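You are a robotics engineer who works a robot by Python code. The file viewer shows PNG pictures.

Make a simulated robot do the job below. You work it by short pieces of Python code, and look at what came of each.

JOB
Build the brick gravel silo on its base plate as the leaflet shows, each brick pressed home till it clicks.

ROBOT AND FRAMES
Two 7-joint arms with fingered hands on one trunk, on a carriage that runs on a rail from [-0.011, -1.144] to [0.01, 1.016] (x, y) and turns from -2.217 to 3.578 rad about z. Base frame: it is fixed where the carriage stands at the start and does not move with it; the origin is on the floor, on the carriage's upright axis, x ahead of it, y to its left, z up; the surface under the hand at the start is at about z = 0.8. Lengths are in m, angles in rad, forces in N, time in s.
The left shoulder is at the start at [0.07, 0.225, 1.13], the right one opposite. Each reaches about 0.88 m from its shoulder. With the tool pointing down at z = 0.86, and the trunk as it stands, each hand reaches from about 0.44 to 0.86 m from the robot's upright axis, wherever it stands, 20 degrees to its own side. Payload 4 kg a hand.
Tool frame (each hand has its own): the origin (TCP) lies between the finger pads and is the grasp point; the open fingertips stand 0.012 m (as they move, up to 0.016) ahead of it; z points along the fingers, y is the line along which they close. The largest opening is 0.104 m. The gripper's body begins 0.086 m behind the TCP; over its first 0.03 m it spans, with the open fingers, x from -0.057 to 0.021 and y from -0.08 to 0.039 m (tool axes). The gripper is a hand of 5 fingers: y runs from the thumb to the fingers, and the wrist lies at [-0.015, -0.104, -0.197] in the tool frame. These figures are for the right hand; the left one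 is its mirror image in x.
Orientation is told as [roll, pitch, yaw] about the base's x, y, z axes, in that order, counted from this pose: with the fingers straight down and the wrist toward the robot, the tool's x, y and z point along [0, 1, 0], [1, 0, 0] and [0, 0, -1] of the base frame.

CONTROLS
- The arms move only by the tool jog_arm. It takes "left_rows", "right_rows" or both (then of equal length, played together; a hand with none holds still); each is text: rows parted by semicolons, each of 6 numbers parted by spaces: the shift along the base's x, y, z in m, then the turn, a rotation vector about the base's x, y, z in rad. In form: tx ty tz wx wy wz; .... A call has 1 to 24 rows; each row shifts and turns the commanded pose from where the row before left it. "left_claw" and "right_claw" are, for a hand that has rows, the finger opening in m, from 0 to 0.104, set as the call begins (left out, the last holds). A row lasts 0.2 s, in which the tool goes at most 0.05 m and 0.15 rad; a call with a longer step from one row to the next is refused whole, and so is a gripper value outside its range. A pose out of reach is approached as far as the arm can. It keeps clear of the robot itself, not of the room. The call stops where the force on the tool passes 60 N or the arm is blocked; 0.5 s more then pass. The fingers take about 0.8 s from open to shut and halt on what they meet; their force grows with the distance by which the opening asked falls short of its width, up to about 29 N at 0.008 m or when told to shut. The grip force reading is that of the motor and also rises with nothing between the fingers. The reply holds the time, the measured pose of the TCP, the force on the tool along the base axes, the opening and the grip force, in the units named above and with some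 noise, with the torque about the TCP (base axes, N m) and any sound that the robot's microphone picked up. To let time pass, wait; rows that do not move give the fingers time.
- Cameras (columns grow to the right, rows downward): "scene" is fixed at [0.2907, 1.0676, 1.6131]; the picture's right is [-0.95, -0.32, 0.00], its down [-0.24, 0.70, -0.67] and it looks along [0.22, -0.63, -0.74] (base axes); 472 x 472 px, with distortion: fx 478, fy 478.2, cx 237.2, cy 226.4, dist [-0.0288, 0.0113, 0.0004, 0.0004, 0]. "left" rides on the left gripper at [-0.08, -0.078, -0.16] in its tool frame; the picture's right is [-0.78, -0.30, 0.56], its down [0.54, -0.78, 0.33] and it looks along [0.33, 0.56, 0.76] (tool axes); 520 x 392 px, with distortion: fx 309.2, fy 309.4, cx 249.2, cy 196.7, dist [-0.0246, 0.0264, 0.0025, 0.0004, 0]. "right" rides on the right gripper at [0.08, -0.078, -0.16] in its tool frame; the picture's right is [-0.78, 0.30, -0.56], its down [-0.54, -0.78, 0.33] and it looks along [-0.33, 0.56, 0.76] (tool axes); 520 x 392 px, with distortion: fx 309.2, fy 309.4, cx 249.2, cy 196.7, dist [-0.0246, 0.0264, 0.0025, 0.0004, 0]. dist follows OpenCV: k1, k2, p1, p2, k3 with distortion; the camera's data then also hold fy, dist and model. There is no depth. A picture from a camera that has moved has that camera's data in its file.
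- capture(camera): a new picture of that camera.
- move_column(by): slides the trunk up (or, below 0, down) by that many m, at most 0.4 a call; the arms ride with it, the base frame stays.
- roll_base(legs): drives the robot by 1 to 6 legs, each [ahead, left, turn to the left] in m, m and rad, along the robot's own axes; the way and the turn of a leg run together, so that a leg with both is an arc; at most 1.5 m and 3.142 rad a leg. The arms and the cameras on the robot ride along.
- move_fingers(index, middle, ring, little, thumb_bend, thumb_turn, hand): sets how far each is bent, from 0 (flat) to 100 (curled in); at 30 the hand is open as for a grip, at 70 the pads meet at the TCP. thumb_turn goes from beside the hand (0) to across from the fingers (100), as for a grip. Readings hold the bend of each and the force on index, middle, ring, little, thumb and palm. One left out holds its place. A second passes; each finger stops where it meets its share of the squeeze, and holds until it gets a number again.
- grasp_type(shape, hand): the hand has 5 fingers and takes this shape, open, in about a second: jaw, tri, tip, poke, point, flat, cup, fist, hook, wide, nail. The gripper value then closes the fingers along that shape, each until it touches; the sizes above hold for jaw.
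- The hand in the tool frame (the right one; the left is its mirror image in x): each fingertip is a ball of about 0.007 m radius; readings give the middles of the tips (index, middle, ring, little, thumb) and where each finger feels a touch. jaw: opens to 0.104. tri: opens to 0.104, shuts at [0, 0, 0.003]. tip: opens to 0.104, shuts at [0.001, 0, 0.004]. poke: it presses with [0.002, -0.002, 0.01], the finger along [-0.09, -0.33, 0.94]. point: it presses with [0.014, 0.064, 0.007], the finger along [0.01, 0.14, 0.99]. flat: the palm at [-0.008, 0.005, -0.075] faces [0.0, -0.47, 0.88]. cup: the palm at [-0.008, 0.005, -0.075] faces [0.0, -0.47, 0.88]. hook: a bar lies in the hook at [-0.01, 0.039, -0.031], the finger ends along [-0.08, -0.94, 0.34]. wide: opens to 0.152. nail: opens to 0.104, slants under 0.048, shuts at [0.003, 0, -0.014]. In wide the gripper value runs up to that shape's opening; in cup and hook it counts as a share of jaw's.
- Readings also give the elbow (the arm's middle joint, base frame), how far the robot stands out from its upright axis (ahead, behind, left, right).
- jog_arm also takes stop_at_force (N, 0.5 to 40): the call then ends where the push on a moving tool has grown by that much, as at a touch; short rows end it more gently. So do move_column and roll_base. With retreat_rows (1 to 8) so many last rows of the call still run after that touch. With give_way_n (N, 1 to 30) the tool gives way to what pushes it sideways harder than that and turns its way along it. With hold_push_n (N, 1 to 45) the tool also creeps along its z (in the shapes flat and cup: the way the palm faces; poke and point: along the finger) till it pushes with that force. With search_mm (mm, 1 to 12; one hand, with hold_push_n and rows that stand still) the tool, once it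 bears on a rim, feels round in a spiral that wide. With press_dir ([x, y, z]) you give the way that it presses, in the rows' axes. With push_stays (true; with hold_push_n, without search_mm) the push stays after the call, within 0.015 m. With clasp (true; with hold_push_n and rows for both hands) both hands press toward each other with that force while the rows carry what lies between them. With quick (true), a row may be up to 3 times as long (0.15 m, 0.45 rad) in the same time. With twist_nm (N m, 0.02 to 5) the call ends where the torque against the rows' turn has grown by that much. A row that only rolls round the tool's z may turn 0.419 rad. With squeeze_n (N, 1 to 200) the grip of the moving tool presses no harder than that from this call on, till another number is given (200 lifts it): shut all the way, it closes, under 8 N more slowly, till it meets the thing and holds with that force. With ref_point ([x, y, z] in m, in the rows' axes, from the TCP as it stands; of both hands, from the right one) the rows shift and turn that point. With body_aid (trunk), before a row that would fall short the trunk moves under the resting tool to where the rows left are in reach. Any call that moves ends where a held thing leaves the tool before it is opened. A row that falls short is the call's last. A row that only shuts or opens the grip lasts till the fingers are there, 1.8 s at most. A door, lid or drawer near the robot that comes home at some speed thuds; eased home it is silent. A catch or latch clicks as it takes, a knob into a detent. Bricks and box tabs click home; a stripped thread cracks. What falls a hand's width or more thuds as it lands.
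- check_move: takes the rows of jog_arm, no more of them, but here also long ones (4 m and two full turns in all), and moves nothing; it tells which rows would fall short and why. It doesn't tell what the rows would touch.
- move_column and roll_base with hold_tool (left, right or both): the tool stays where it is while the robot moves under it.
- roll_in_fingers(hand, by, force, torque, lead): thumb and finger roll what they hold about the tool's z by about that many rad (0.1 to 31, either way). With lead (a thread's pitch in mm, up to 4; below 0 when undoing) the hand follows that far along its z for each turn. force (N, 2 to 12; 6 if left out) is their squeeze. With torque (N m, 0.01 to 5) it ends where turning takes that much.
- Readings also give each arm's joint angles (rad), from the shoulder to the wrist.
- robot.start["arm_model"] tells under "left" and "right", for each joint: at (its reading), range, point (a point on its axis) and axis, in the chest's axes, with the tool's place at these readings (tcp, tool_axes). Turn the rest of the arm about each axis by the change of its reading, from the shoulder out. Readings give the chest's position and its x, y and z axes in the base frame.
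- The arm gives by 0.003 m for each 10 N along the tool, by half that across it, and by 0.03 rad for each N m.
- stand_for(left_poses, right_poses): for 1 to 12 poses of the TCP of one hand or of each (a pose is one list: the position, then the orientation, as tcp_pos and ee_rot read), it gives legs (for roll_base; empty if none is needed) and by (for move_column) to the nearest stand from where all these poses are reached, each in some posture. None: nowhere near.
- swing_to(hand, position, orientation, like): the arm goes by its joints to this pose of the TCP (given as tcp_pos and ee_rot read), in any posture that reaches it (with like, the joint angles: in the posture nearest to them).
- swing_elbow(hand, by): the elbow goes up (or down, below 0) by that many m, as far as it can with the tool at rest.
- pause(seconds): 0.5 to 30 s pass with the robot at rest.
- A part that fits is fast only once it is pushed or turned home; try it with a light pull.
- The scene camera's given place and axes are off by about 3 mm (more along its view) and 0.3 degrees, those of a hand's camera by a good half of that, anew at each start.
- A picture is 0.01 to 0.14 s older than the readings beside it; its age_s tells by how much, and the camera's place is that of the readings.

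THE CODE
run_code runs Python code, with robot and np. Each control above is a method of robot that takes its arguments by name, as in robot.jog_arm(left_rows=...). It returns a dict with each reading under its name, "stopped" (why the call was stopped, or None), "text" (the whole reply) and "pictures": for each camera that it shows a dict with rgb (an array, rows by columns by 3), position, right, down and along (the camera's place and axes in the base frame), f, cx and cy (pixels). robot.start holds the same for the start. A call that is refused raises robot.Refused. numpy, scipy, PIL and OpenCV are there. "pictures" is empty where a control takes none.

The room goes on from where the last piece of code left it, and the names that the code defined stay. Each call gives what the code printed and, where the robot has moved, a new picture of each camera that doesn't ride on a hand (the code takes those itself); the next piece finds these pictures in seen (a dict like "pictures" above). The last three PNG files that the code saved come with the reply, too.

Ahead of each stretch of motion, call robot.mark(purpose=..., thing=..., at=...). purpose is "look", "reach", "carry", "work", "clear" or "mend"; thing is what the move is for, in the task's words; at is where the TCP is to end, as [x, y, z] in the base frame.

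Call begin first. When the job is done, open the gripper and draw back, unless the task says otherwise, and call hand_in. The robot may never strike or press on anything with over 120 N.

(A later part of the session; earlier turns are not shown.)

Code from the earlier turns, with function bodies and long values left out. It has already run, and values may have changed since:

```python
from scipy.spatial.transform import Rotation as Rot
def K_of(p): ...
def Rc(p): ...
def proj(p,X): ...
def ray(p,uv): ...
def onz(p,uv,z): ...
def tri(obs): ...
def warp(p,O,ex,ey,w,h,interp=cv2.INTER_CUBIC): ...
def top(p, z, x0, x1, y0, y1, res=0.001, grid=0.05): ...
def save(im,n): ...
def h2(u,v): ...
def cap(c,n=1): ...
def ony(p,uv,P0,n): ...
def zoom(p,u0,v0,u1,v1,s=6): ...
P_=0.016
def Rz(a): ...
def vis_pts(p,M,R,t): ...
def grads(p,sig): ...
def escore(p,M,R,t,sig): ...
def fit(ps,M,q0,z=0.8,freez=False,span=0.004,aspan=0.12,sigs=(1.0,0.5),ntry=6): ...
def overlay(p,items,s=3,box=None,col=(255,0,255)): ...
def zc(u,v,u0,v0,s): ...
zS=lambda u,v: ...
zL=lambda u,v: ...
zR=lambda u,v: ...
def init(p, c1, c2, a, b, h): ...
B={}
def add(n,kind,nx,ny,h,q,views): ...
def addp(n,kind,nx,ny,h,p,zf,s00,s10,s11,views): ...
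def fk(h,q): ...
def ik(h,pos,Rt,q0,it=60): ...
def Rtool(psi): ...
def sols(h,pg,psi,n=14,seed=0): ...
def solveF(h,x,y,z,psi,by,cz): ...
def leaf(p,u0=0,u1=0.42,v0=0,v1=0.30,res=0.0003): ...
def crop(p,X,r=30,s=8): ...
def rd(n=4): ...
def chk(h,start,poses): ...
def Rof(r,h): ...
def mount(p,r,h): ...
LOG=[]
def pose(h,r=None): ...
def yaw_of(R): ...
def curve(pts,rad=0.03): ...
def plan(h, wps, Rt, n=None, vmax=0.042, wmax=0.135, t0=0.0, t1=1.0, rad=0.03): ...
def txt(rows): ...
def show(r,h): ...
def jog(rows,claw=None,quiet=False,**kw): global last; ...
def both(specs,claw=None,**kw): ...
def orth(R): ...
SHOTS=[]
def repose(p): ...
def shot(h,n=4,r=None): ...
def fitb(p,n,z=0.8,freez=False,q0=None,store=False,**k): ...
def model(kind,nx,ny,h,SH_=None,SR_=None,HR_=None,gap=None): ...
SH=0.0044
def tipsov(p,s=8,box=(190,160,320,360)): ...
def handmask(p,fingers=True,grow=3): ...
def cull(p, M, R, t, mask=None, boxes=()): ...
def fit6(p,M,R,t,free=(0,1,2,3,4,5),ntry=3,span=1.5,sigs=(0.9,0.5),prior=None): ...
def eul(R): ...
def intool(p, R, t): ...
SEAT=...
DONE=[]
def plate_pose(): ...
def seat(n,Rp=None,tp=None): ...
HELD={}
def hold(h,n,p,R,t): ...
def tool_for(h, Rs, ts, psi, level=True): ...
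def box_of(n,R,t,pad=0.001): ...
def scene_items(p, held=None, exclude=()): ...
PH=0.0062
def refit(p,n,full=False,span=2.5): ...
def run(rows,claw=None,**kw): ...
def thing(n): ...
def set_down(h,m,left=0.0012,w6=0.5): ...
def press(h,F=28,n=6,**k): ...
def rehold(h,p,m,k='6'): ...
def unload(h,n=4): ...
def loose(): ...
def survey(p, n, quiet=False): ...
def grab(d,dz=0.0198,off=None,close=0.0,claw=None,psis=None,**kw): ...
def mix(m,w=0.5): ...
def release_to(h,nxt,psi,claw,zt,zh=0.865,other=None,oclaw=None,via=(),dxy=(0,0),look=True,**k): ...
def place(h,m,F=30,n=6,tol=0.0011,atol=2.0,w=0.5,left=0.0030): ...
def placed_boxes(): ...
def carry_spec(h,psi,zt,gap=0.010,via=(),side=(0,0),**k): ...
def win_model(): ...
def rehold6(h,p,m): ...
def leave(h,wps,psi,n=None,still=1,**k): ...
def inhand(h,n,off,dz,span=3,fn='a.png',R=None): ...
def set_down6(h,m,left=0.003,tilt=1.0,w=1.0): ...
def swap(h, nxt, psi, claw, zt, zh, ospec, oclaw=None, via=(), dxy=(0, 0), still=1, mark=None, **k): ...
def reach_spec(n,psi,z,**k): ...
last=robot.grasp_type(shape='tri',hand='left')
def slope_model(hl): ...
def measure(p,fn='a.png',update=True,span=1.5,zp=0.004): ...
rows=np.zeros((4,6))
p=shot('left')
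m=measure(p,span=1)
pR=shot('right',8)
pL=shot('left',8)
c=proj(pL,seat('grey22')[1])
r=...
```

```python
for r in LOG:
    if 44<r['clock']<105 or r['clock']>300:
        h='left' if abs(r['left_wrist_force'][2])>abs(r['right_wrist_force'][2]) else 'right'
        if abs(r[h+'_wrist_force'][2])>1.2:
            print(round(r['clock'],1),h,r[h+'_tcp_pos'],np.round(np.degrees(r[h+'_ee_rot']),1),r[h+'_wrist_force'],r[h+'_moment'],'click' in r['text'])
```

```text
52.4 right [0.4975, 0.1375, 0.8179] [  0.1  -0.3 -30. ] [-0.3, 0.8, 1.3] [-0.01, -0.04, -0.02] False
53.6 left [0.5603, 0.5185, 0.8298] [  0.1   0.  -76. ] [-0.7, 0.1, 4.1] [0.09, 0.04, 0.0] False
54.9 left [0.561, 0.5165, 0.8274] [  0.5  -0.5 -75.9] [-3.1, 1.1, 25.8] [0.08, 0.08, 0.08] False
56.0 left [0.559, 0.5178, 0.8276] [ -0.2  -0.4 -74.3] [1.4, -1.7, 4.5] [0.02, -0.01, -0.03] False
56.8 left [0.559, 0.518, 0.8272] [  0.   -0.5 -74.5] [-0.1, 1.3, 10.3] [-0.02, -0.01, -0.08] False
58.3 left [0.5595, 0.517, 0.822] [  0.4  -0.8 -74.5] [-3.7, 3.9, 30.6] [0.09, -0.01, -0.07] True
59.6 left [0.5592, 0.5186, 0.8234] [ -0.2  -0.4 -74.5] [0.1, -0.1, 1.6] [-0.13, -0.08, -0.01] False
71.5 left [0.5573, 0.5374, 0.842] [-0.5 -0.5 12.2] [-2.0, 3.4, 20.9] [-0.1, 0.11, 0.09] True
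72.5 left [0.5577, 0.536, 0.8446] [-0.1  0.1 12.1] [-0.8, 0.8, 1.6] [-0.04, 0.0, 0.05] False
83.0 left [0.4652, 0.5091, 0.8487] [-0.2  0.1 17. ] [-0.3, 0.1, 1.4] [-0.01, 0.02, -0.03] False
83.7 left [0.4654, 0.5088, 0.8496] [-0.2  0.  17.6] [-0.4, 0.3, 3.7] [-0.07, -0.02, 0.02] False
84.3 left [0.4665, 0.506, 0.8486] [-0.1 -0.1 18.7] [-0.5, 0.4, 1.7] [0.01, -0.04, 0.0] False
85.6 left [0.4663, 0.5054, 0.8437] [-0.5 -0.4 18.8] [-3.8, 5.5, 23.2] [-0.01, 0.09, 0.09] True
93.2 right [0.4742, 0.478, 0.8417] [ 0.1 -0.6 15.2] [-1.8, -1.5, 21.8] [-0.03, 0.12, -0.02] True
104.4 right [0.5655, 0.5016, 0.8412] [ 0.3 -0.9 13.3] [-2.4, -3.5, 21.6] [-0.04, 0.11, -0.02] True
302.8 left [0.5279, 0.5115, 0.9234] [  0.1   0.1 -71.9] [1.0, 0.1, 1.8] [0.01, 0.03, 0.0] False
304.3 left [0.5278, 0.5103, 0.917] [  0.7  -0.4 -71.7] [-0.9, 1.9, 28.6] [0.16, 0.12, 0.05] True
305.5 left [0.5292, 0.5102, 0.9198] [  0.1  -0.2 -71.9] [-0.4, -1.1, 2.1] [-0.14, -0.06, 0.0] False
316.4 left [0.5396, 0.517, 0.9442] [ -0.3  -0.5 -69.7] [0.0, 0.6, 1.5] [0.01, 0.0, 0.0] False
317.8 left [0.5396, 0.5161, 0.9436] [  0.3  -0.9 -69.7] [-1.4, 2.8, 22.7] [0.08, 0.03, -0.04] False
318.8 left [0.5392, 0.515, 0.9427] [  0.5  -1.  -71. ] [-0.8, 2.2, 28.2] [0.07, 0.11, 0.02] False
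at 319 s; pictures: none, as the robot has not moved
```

```python
def fine(p,n='grey22',zs=(1.5,2.5,3.5,4.5),scale=0.035):
    Hd=HELD[p['hand']];Rb=p['tR']@Hd['R'];tb=p['tp']+p['tR']@Hd['t']
    Mp=scene_items(p,(n,Rb,tb)); Rp,tp,sp=fit6(p,Mp,*plate_pose(),(0,1,2,5),span=1.5,ntry=3)
    c=np.array([SEAT[n][0]*P_,SEAT[n][1]*P_,PH+SEAT[n][2]]); M2=Mp.copy(); M2[:,:3]-=c; M2[:,12]*=np.exp(-np.linalg.norm(M2[:,:3],axis=1)/scale)
    Rp,tc,sp=fit6(p,M2,Rp,tp+Rp@c,ntry=2,span=.5,prior=[0,0,.002,.02,.02,0])
    print('seat',np.round(tc,4),eul(Rp),round(sp,2),'tcp above seat',np.round(Rp.T@(p['tp']-tc)*1e3,1))
    Mc=cull(p,B[n]['M'],Rb,tb,handmask(p,False))
    res=None
    for z in zs:
        R0=Rb; t0=tb.copy(); ray=(p['position']-tb); t0=tb+ray*((tc[2]+z*1e-3-tb[2])/ray[2])
        R,t,s=fit6(p,Mc,R0,t0,(0,1,3,4,5),ntry=2,span=.7,prior=[0,0,0,.002,.002,0])
        ang=Rot.from_matrix(Rp.T@R@Rz(-np.radians(round(eul(Rp.T@R)[2]/90)*90))).as_rotvec()
        print('  ',np.round(Rp.T@(t-tc)*1e3,2),np.round(np.degrees(ang),1),round(s,3))
        if res is None or s>res[0]: res=(s,R,t)
    return (Mc,res[1],res[2]),(M2,Rp,tc)
for p in SHOTS[-6:]:
    if p['hand']=='left' and p['clock']>316:
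        print(p['clock']); a,b=fine(p,zs=(0.5,1.5,2.5,3.5,4.5))
c=proj(pL,seat('grey22')[1])
save(overlay(pL,[a,b],8,(int(c[0])-60,int(c[1])-60,int(c[0])+65,int(c[1])+65)),'l.png')
```

```text
316.4
seat [0.5395 0.5171 0.9218] [-0.08  0.05 17.93] 1.49 tcp above seat [ 0.  -0.1 22.4]
   [ 0.49 -0.9   0.5 ] [-0.9 -0.2  1.3] 1.335
   [ 0.02 -0.25  1.5 ] [-0.5 -0.3  1.4] 1.364
   [-0.43  0.29  2.5 ] [-0.3 -0.3  1.7] 1.376
   [-0.87  0.91  3.5 ] [ 0.1 -0.4  1.8] 1.371
   [-1.32  1.5   4.5 ] [ 0.4 -0.5  2.1] 1.345
317.8
seat [0.5402 0.5172 0.9229] [-0.02 -0.12 17.92] 1.5 tcp above seat [-0.9 -0.9 20.7]
   [ 0.55 -1.17  0.5 ] [-0.6 -0.8  1.1] 1.35
   [ 0.13 -0.5   1.5 ] [-0.3 -0.9  1.4] 1.385
   [-0.35  0.07  2.5 ] [-0.1 -1.   1.7] 1.402
   [-0.84  0.71  3.5 ] [ 0.4 -1.2  1.7] 1.395
   [-1.33  1.25  4.5 ] [ 0.5 -1.   2. ] 1.364
318.8
seat [0.5397 0.5167 0.9231] [-6.000e-02 -1.000e-02  1.802e+01] 1.52 tcp above seat [-1.  -1.5 19.6]
   [ 0.59 -1.54  0.5 ] [-1.2 -0.7  0.4] 1.397
   [ 0.08 -0.89  1.5 ] [-0.9 -0.8  0.5] 1.435
   [-0.38 -0.31  2.5 ] [-0.8 -1.   0.6] 1.453
   [-0.85  0.31  3.5 ] [-0.4 -1.1  0.8] 1.453
   [-1.3   0.89  4.5 ] [-0.2 -1.2  1. ] 1.429
318.8
seat [0.5397 0.5167 0.9231] [-0.06 -0.02 18.02] 1.51 tcp above seat [-1.  -1.5 19.6]
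   [ 0.63 -1.61  0.5 ] [-1.4 -0.8  0.3] 1.393
   [ 0.08 -0.88  1.5 ] [-0.9 -0.8  0.5] 1.43
   [-0.37 -0.26  2.5 ] [-0.6 -1.   0.6] 1.448
   [-0.86  0.32  3.5 ] [-0.4 -1.   0.8] 1.449
   [-1.3   0.89  4.5 ] [-0.2 -1.2  1.1] 1.425
at 319 s; pictures: l.png
```

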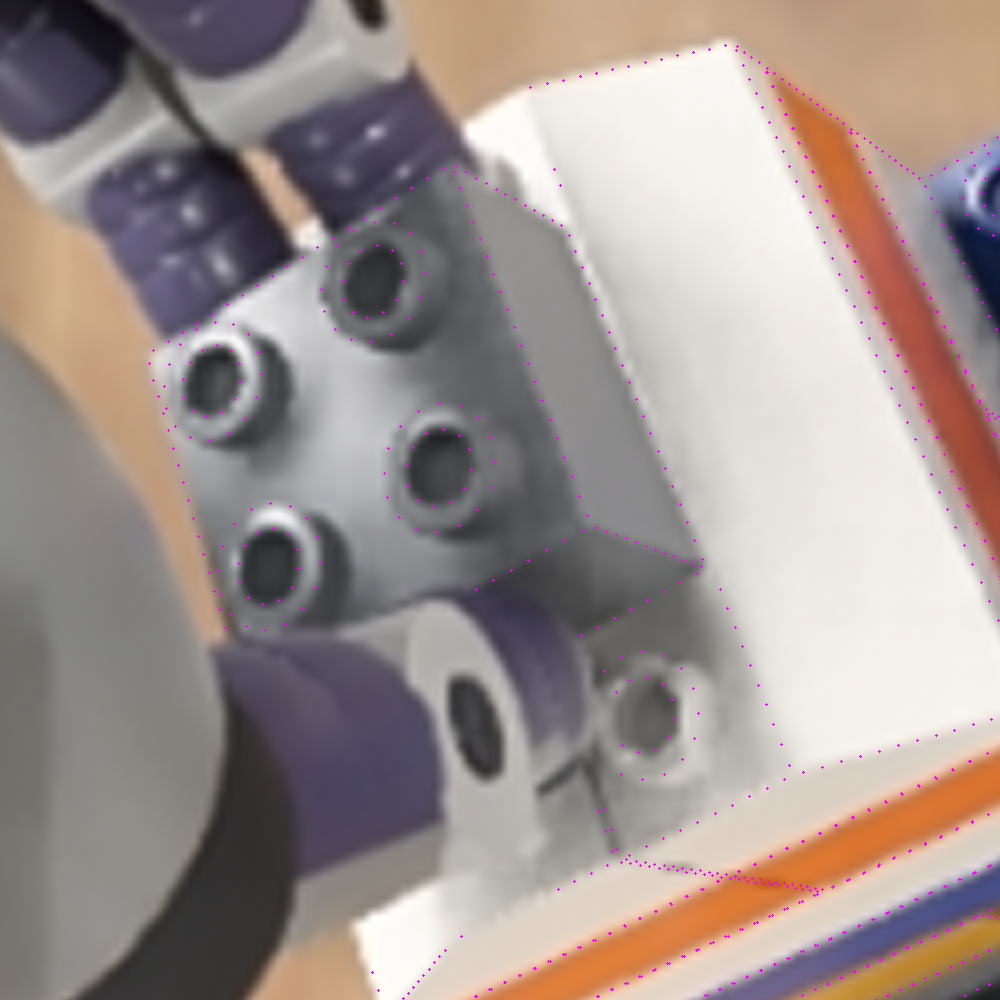

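```python
robot.mark(purpose='mend',thing=thing('grey22'),at=[0.540,0.517,0.943])
unload('left',4); show(last,'left')
p=shot('left',8); a,b=fine(p,zs=(1.5,2.5,3.0,3.5,4.0,4.5))
c=proj(p,seat('grey22')[1])
save(overlay(p,[a,b],8,(int(c[0])-60,int(c[1])-60,int(c[0])+65,int(c[1])+65)),'l.png')
```

```text
unloaded to [0.4, -1.6, 2.2]
[left] t=320.0 stop=None pos=[0.5413, 0.5161, 0.9447] rot=[  0.   -0.2 -71.3] F=[0.4, -1.6, 2.2] M=[-0.07, -0.03, 0.01] gap=0.0218 grip=28.5 ff=[15.3, 12.9, 0.0, 0.0, 27.3, 0.0]
   tips [[-7.4, 18.7, 3.9], [8.8, 17.6, 3.6], [0.8, -21.5, 2.7]] q [1.513, 0.744, -1.456, 1.773, 1.698, -1.019, -0.253]
   >> left_mean force: [-0.56, -0.39, 10.29] | left_touch: [[-0.0081, 0.0143, 0.004], [0.0091, 0.0146, 0.0026], -, -, [-0.0002, -0.0178, 0.0032]] | right_mean force: [0.0, 0.01, 0.01] | right_touch: [[0.0071, 0.0137, 0.0029], [-0.0069, 0.0136, 0.0039], -, -, [0.0014, -0.0146, 0.0031]] | left joints allow a turn about the tool's z of: [2.618, -3.142]
seat [0.5413 0.5179 0.9238] [-3.00e-02 -1.00e-02  1.79e+01] 1.47 tcp above seat [-0.6 -1.7 20.9]
   [ 0.23 -0.74  1.5 ] [ 0.6 -0.6 -0.2] 1.457
   [-0.24 -0.2   2.5 ] [ 0.8 -0.8  0.1] 1.47
   [-0.46  0.08  3.  ] [ 1.  -0.8  0.1] 1.471
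   [-0.67  0.4   3.5 ] [ 1.2 -0.9  0.2] 1.464
   [-0.87  0.75  4.  ] [ 1.4 -0.9  0.3] 1.452
   [-1.12  1.09  4.5 ] [ 1.6 -1.   0.4] 1.434
at 320 s; pictures: scene, l.png
```

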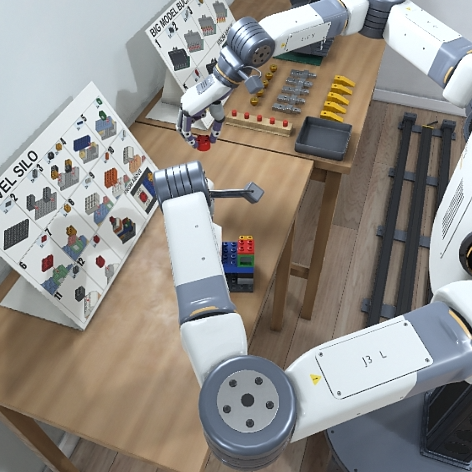

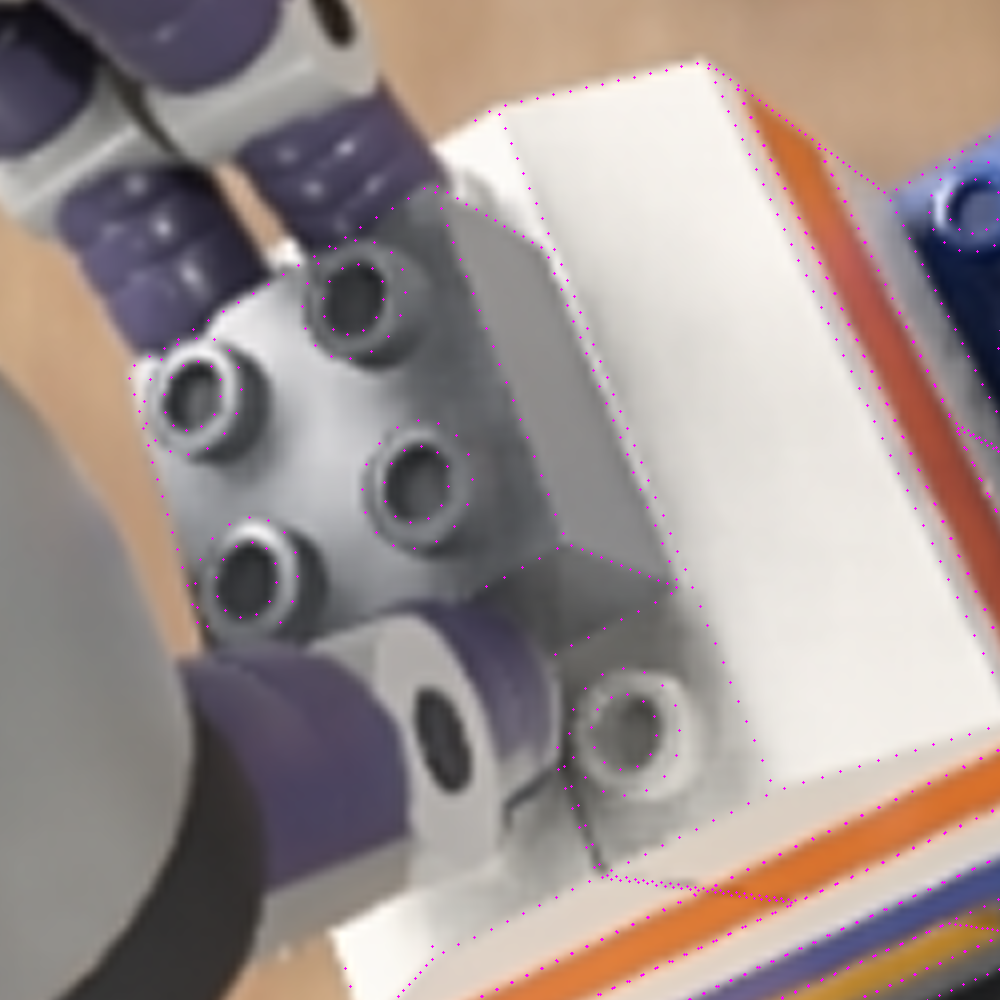

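```python
Rp=plate_pose()[0]; d=Rp@np.array([0.0007,-0.0008,0])
jog({'left':[[d[0]*.5,d[1]*.5,0.0009,0,0,0],[d[0]*.5,d[1]*.5,0,0,0,0],[0,0,-0.0010,0,0,0]]})
p=shot('left',8); a,b=fine(p,zs=(1.5,2.5,3.0,3.5,4.0,4.5))
c=proj(p,seat('grey22')[1]); print(SH)
save(overlay(p,[a,b],8,(int(c[0])-60,int(c[1])-60,int(c[0])+65,int(c[1])+65)),'l.png')
```

```text
[left] t=320.9 stop=None pos=[0.5402, 0.5165, 0.9428] rot=[ -0.1  -0.1 -71.3] F=[0.3, -0.2, 2.0] M=[-0.01, 0.02, 0.0] gap=0.0217 grip=29.0 ff=[14.9, 13.0, 0.0, 0.1, 27.8, 0.1]
   tips [[-7.4, 18.7, 3.9], [8.8, 17.6, 3.6], [0.8, -21.5, 2.7]] q [1.511, 0.742, -1.456, 1.772, 1.696, -1.021, -0.253]
   >> left_touch: [[-0.0078, 0.0144, 0.004], [0.0086, 0.014, 0.0031], -, -, [-0.0006, -0.0186, 0.0027]] | right_touch: [[0.0067, 0.0144, 0.0034], [-0.0071, 0.0147, 0.0042], -, -, [0.0016, -0.0148, 0.0031]] | left joints allow a turn about the tool's z of: [2.618, -3.142]
seat [0.5393 0.5186 0.9224] [-1.000e-02  6.000e-02  1.808e+01] 1.49 tcp above seat [ 0.2 -2.3 20.4]
   [ 0.82 -0.92  1.5 ] [ 1.  -0.7 -0.3] 1.44
   [ 0.34 -0.33  2.5 ] [ 1.3 -0.6 -0.1] 1.445
   [ 0.12 -0.1   3.  ] [ 1.3 -0.7 -0.1] 1.439
   [-0.12  0.21  3.5 ] [ 1.5 -0.7  0. ] 1.428
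   [-0.34  0.53  4.  ] [ 1.7 -0.8  0.1] 1.413
   [-0.55  0.82  4.5 ] [ 1.9 -0.9  0.2] 1.392
0.0044
at 321 s; pictures: scene, l.png
```

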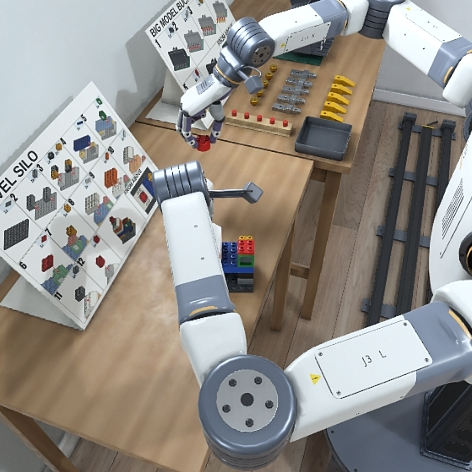

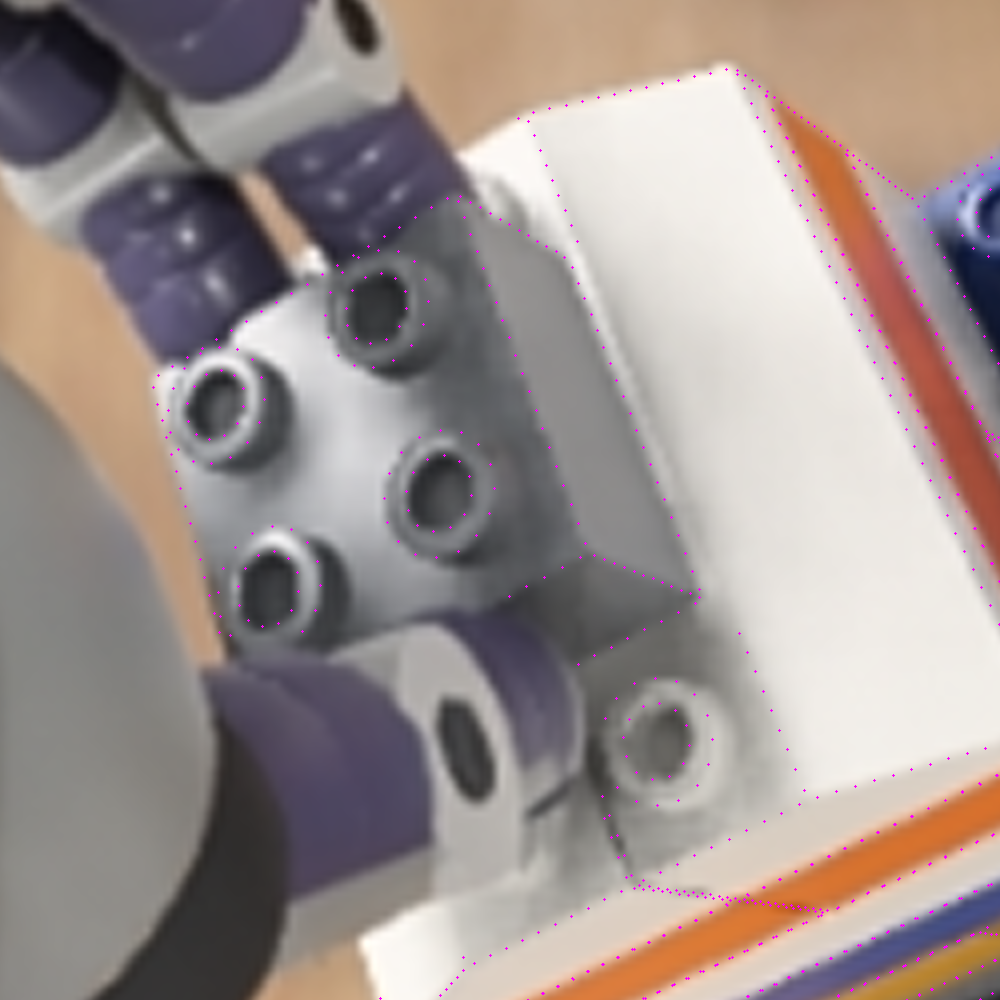

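```python
robot.mark(purpose='work',thing=thing('grey22'),at=[0.540,0.517,0.940])
ok=press('left',27,5)
p=shot('left',8); a,b=fine(p,zs=(-1.5,-0.5,0.5,1.5,2.5,3.5))
c=proj(p,seat('grey22')[1])
save(overlay(p,[],8,(int(c[0])-60,int(c[1])-60,int(c[0])+65,int(c[1])+65)),'l.png')
```

```text
[left] t=322.1 stop=None pos=[0.539, 0.518, 0.938] rot=[  0.5  -0.7 -71. ] F=[-0.5, 4.2, 26.0] M=[0.04, 0.06, 0.02] gap=0.0223 grip=29.1 ff=[15.6, 14.0, 0.1, 0.0, 33.6, 0.1]
   tips [[-7.9, 17.2, 3.3], [8.8, 17.0, 2.1], [0.3, -23.1, 3.0]] q [1.494, 0.744, -1.454, 1.772, 1.681, -1.002, -0.257]
   >> left_mean force: [0.48, 2.2, 15.61] | left_touch: [[-0.0082, 0.0135, 0.0031], [0.0094, 0.0133, 0.0022], -, -, [0.0003, -0.0192, 0.0029]] | right_mean force: [-0.01, -0.02, -0.12] | right_touch: [[0.0072, 0.0137, 0.0023], [-0.0077, 0.0136, 0.0036], -, -, [-0.0004, -0.0162, 0.0033]] | left joints allow a turn about the tool's z of: [2.793, -3.142] | heard: click
CLICK
seat [0.5382 0.5203 0.9225] [-1.000e-02 -6.000e-02  1.817e+01] 1.53 tcp above seat [ 0.1 -2.4 15.5]
   [ 0.78 -0.89 -1.5 ] [-0.5 -0.3 -0.2] 1.492
   [ 0.33 -0.28 -0.5 ] [-0.2 -0.4  0. ] 1.501
   [-0.17  0.37  0.5 ] [ 0.1 -0.4  0.2] 1.486
   [-0.62  0.98  1.5 ] [ 0.4 -0.6  0.5] 1.448
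   [-1.09  1.57  2.5 ] [ 0.7 -0.8  0.6] 1.386
   [-1.57  2.2   3.5 ] [ 1.1 -0.8  1. ] 1.311
at 322 s; pictures: scene, l.png
```

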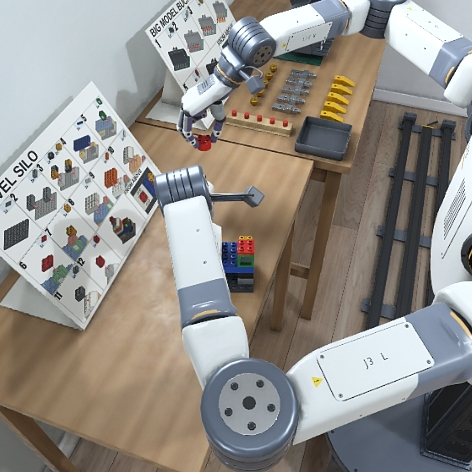

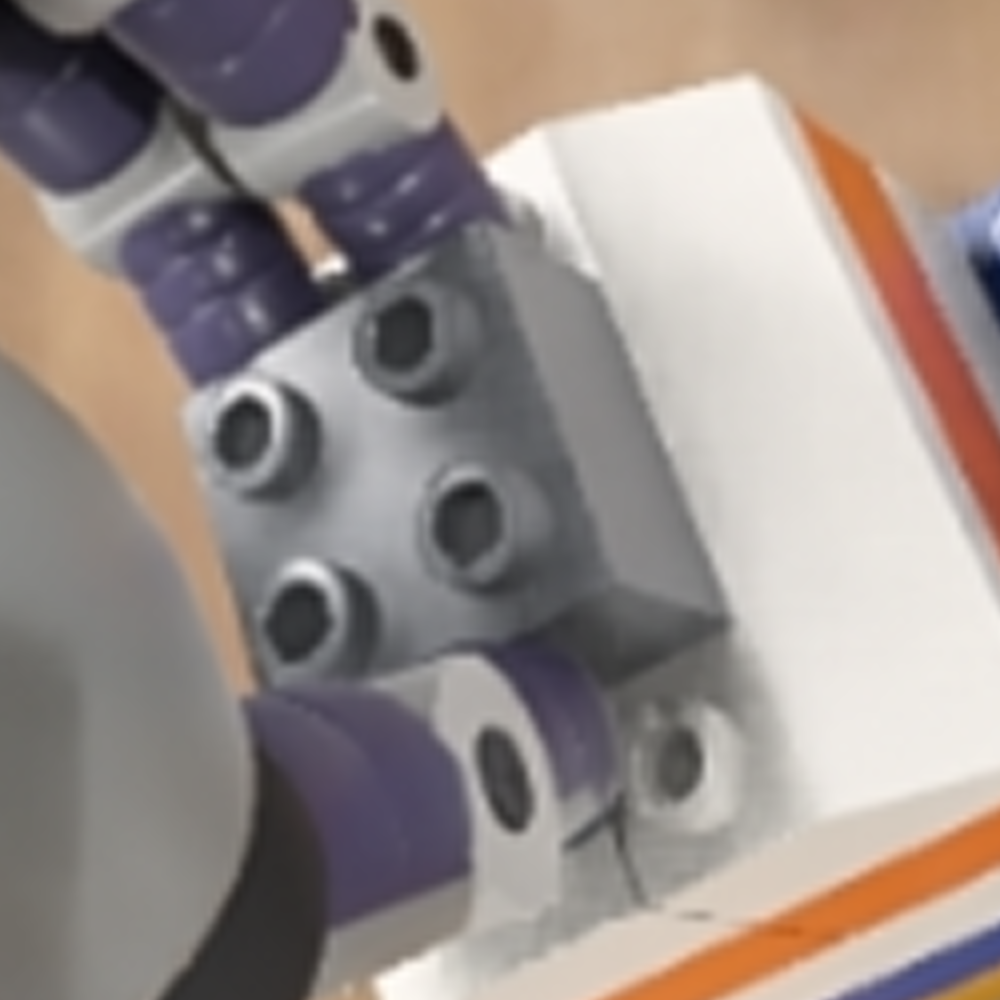

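```python
p=shot('left'); m=measure(p,span=1.5)
DONE.append('grey22')
robot.mark(purpose='clear',thing=thing('grey22'),at=[0.50,0.78,0.98])
unload('left',4)
p0=pose('left')[0]
wl=[[p0[0],p0[1],0.982],[0.50,0.78,0.982]]
a=leave('left',wl,-78)
sp=carry_spec('right',35,0.995,gap=0.012); sp[0][0][2]=0.985
sp=(sp[0][1:],sp[1],dict(t0=0.0,t1=0.85))
b=plan('right',*sp[:2],**sp[2]); n_=max(len(a),len(b)+4)
rows={'left':np.vstack([a,np.zeros((n_-len(a),6))]),'right':np.vstack([np.zeros((n_-len(b),6)),b])}
PLf=pose('left')[0]+np.cumsum(rows['left'][:,:3],0); PRt=pose('right')[0]+np.cumsum(rows['right'][:,:3],0)
print(np.round(np.c_[PLf,PRt,PLf[:,1]-PRt[:,1]],3)); print(np.degrees(rows['right'][:,3:].sum(0)))
assert (PLf[:,1]-PRt[:,1]).min()>0.19
run(rows,{'left':0.048}); del HELD['left']
pA=shot('right');m=measure(pA,span=3)
```

```text
plate [0.5078 0.5104 0.8012] [ 0.03 -0.02 18.15] s 1.51 2279
 held3 off seat (a,b,z mm) [ 2.1 -2.5 -4.3] tilt/yaw [-1.  -0.4 -0.7] s 1.38 | in tool [ -0.2   1.8 -19.7] [-0.2, 0.1, 88.4]
 held6 off seat (a,b,z mm) [ 0.9 -1.  -1.7] tilt/yaw [-0.6 -0.4 -0.2] s 1.47 | in tool [ -1.7   0.7 -17.1] [0.2, 0.1, 89.0]
unloaded to [1.1, 0.1, 1.2]
[[0.54  0.516 0.94  0.621 0.312 0.974 0.204]
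 [0.54  0.516 0.951 0.621 0.312 0.974 0.204]
 [0.539 0.522 0.976 0.621 0.312 0.974 0.21 ]
 [0.534 0.558 0.983 0.621 0.312 0.974 0.246]
 [0.528 0.595 0.982 0.617 0.322 0.975 0.273]
 [0.523 0.632 0.982 0.606 0.348 0.978 0.283]
 [0.517 0.669 0.982 0.591 0.385 0.981 0.284]
 [0.511 0.706 0.982 0.577 0.421 0.985 0.285]
 [0.506 0.743 0.982 0.562 0.457 0.989 0.285]
 [0.502 0.77  0.982 0.547 0.494 0.993 0.276]
 [0.5   0.78  0.982 0.538 0.517 0.984 0.263]
 [0.5   0.78  0.982 0.538 0.517 0.973 0.263]]
[-0.17132229  0.16265722  0.84315329]
[left] t=326.8 stop=None pos=[0.4992, 0.7813, 0.9814] rot=[  0.2   0.1 -78. ] F=[-0.1, 0.2, -0.5] M=[0.02, 0.01, 0.0] gap=0.0482 grip=0.1 ff=[0.0, 0.1, 0.1, 0.0, 0.1, 0.0]
   tips [[-9.6, 31.5, 4.2], [10.0, 30.8, 3.7], [0.1, -32.0, 3.5]] q [1.466, 1.274, -1.288, 1.669, 2.087, -1.379, -0.972]
   >> right_touch: [[0.0077, 0.0139, 0.0026], [-0.0059, 0.0137, 0.0036], -, -, [0.0017, -0.0158, 0.0028]] | left joints allow a turn about the tool's z of: [2.269, -3.84] | right joints allow a turn about the tool's z of: [2.269, -0.524]
[right] t=326.8 stop=None pos=[0.5371, 0.5167, 0.9745] rot=[ 0.1 -0.2 32.8] F=[-0.9, -0.4, 0.9] M=[0.01, -0.01, -0.02] gap=0.0213 grip=28.5 ff=[14.2, 14.1, 0.0, 0.0, 26.6, 0.1]
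   tips [[9.3, 18.0, 2.2], [-8.5, 17.6, 4.0], [1.9, -19.8, 2.9]] q [1.768, 0.312, -1.663, 1.777, -1.936, 1.112, -2.122]
   >> right_touch: [[0.0077, 0.0139, 0.0026], [-0.0059, 0.0137, 0.0036], -, -, [0.0017, -0.0158, 0.0028]] | left joints allow a turn about the tool's z of: [2.269, -3.84] | right joints allow a turn about the tool's z of: [2.269, -0.524]
plate [0.5105 0.5091 0.8008] [ 1.000e-02 -0.000e+00  1.794e+01] s 1.36 2420
 held3 off seat (a,b,z mm) [-4.2 -0.5 13.5] tilt/yaw [ 0.  -0.5 -3.6] s 1.34 | in tool [  0.2   0.4 -19.6] [-0.1, -0.3, -18.5]
 held6 off seat (a,b,z mm) [-3.9 -0.5 13.2] tilt/yaw [ 0.5 -0.8 -3.5] s 1.34 | in tool [  0.5   0.4 -19.9] [0.4, -0.6, -18.4]
at 327 s; pictures: scene, a.png
```

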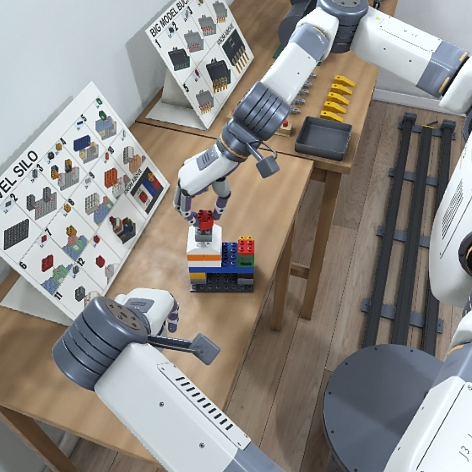

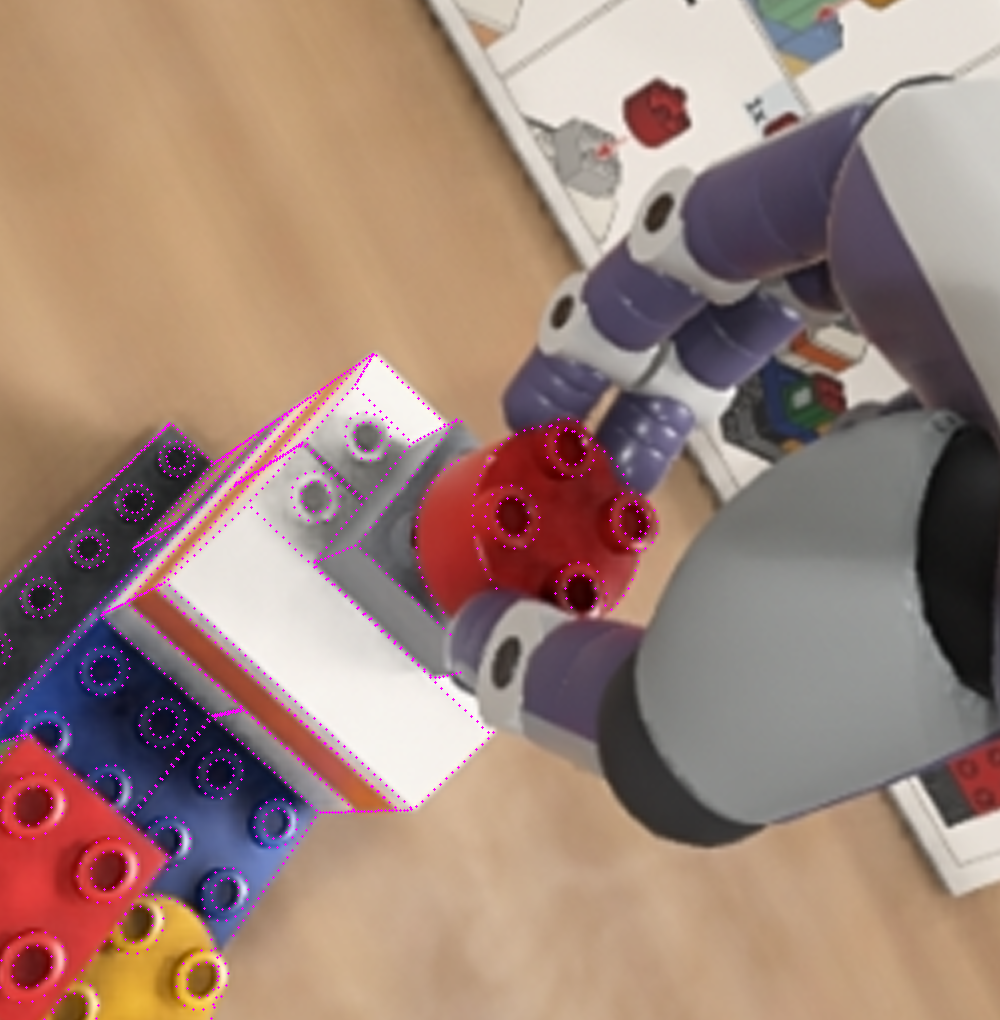

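```python
rehold('right',SHOTS[-1],m,'3')
set_down('right',m,left=0.0032,w6=0.4)
p=shot('right',8); a,b=fine(p,'rround',zs=(2.5,3.0,3.5,4.0,4.5,5.5))
c=proj(p,seat('rround')[1])
save(overlay(p,[a,b],8,(int(c[0])-60,int(c[1])-60,int(c[0])+65,int(c[1])+65)),'r.png')
pL=shot('left',8); save(overlay(pL,[],2),'l.png')
```

```text
[right] t=328.1 stop=None pos=[0.5413, 0.5199, 0.9637] rot=[ 0.  -0.3 36.4] F=[1.0, -0.3, 0.4] M=[-0.03, -0.01, -0.06] gap=0.0213 grip=28.5 ff=[13.9, 14.9, 0.0, 0.0, 27.0, 0.0]
   tips [[9.3, 18.0, 2.2], [-8.5, 17.6, 4.0], [1.9, -19.8, 2.9]] q [1.744, 0.318, -1.67, 1.756, -1.93, 1.065, -2.203]
   >> right_touch: [[0.009, 0.0145, 0.003], [-0.0065, 0.0143, 0.0039], -, -, [0.0017, -0.0158, 0.0026]] | right joints allow a turn about the tool's z of: [2.269, -0.349]
seat [0.5412 0.5208 0.941 ] [-0.04 -0.11 18.1 ] 1.37 tcp above seat [-0.1 -0.9 22.7]
   [ 0.78 -0.48  2.5 ] [ 0.9 -1.1  0.1] 1.314
   [ 0.32 -0.35  3.  ] [ 0.9 -0.7 -0.4] 1.308
   [-0.05 -0.17  3.5 ] [ 0.9 -0.6 -0.3] 1.297
   [-0.37  0.01  4.  ] [ 1.  -0.5 -0.3] 1.281
   [-0.59  0.09  4.5 ] [ 0.8 -0.7 -0.3] 1.26
   [-1.34  0.47  5.5 ] [ 0.8 -0.5 -0.3] 1.21
at 328 s; pictures: scene, r.png, l.png
```

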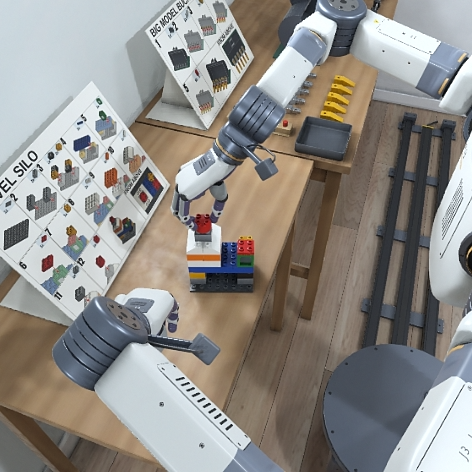

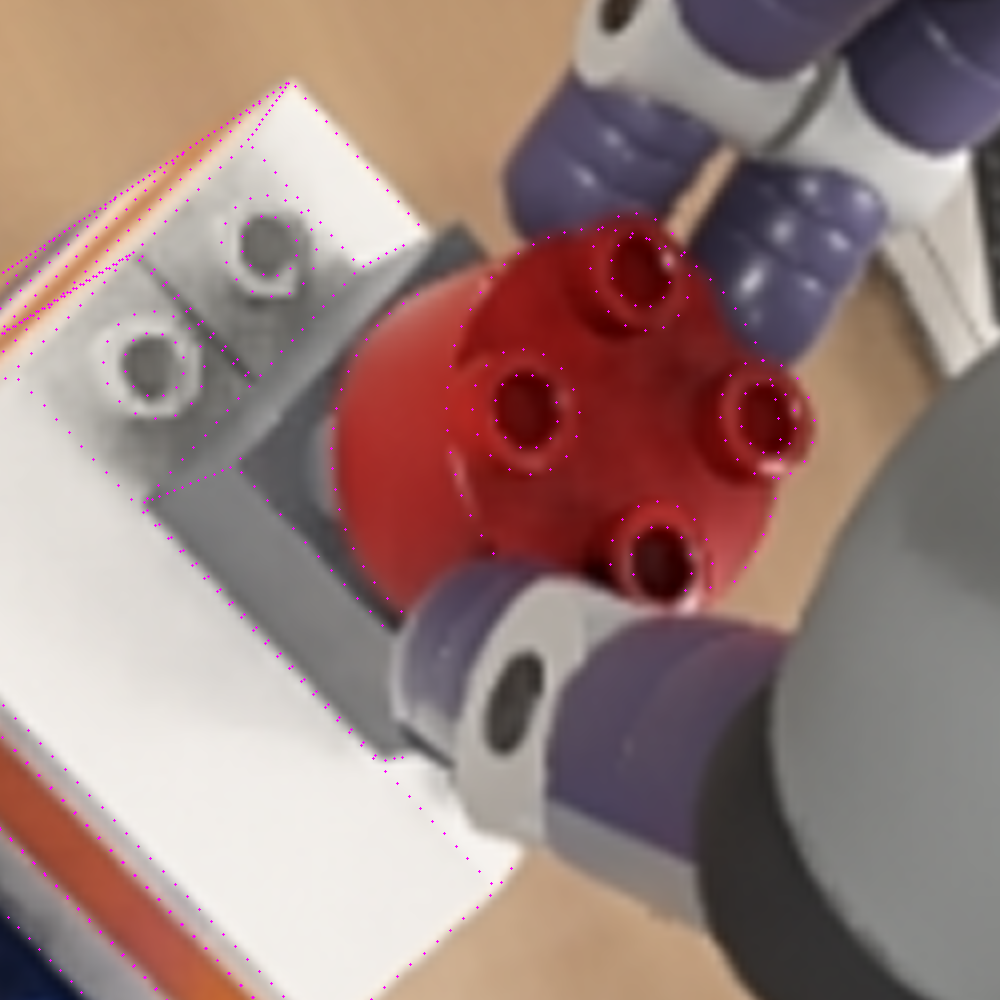

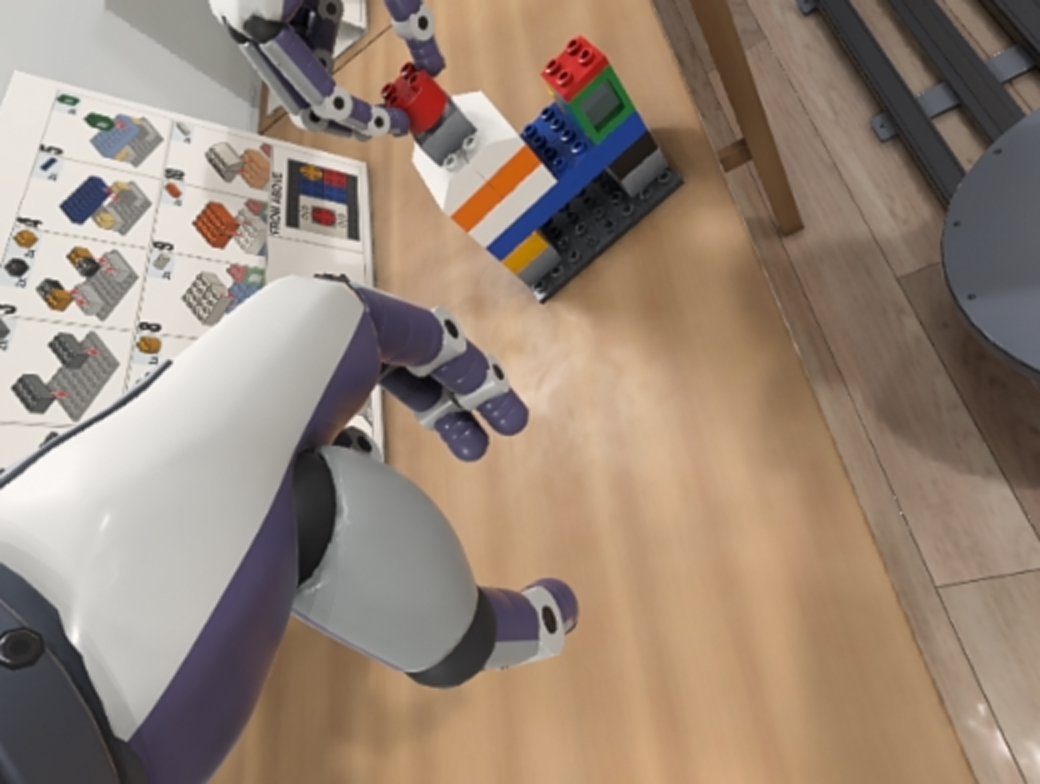

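```python
ok=press('right',24,5)
p=shot('right',8); a,b=fine(p,'rround',zs=(-1.5,-0.5,0.5,1.5,2.5,3.5))
c=proj(p,seat('rround')[1])
save(overlay(p,[],8,(int(c[0])-60,int(c[1])-60,int(c[0])+65,int(c[1])+65)),'r.png')
```

```text
[right] t=329.6 stop=None pos=[0.5407, 0.5185, 0.959] rot=[-0.3 -0.8 36.8] F=[0.0, -1.8, 21.1] M=[-0.05, 0.04, -0.04] gap=0.0219 grip=29.4 ff=[14.8, 18.5, 0.0, 0.0, 32.1, 0.0]
   tips [[9.3, 18.0, 2.2], [-9.4, 18.6, 2.8], [1.3, -20.5, 2.9]] q [1.731, 0.316, -1.677, 1.756, -1.951, 1.052, -2.203]
   >> left_mean force: [0.0, -0.12, -0.16] | right_mean force: [-0.55, -0.35, 13.75] | right_touch: [[0.0076, 0.0137, 0.003], [-0.0063, 0.0136, 0.0042], -, -, [0.0016, -0.0158, 0.0033]] | right joints allow a turn about the tool's z of: [2.443, -0.524] | heard: click
CLICK
seat [0.5408 0.519  0.9416] [-0.06 -0.22 18.19] 1.35 tcp above seat [-0.2 -0.5 17.4]
   [ 0.71 -0.36 -1.5 ] [ 0.2 -0.2  0.3] 1.312
   [ 0.01 -0.   -0.5 ] [ 0.1 -0.2  0.1] 1.298
   [-0.75  0.43  0.5 ] [0.2 0.1 0.1] 1.284
   [-1.58  0.84  1.51] [ 0.4  0.5 -0.1] 1.267
   [-2.32  1.26  2.51] [ 0.6  0.7 -0.2] 1.242
   [-3.25  1.93  3.51] [1.4 1.3 0. ] 1.215
at 330 s; pictures: scene, r.png
```

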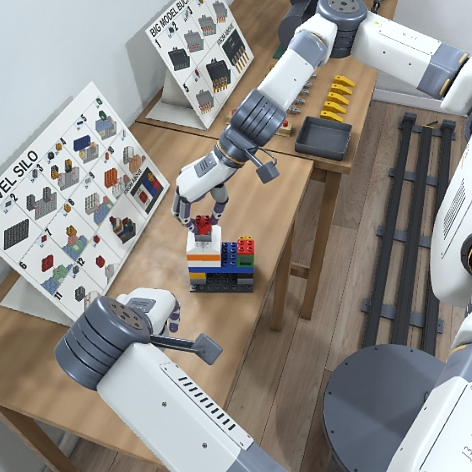

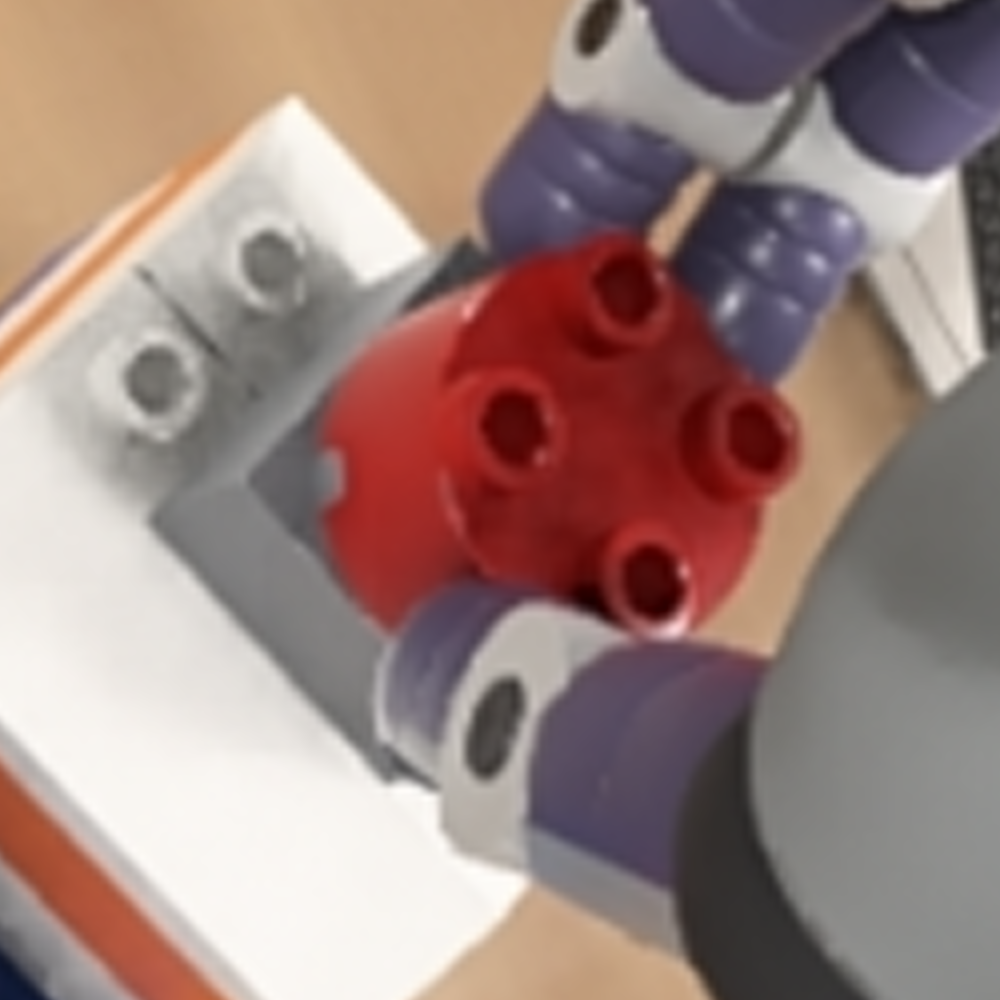

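```python
DONE.append('rround')
robot.mark(purpose='clear',thing=thing('rround'),at=[0.48,0.34,1.02])
unload('right',4)
p0=pose('right')[0]
run({'right':leave('right',[[p0[0],p0[1],1.008],[0.48,0.34,1.02]],30)},{'right':0.050}); del HELD['right']
pR=shot('right',8); pL=shot('left',8); ps=cap('scene',8)
def crop(p,k,r):
    c=proj(p,seat('whiteL')[1]*0.5+seat('greenL')[1]*0.5); return overlay(p,[],k,(max(0,int(c[0])-r),max(0,int(c[1])-r-10),int(c[0])+r,int(c[1])+r-10))
save(crop(pR,5,100),'r.png'); save(crop(pL,5,100),'l.png'); save(crop(ps,8,60),'s.png')
```

```text
unloaded to [-1.7, 0.7, 1.6]
[right] t=333.8 stop=None pos=[0.4805, 0.3375, 1.0193] rot=[ 0.1 -0.1 29.9] F=[-1.1, -0.3, -0.4] M=[-0.01, -0.02, 0.0] gap=0.0504 grip=0.1 ff=[0.1, 0.0, 0.0, 0.0, 0.1, 0.1]
   tips [[8.2, 32.0, 3.4], [-7.8, 32.4, 4.0], [0.5, -33.8, 2.8]] q [1.869, 0.88, -1.606, 2.187, -1.784, 1.175, -2.271]
   >> right joints allow a turn about the tool's z of: [5.76, -0.349]
at 334 s; pictures: scene, r.png, l.png, s.png
```

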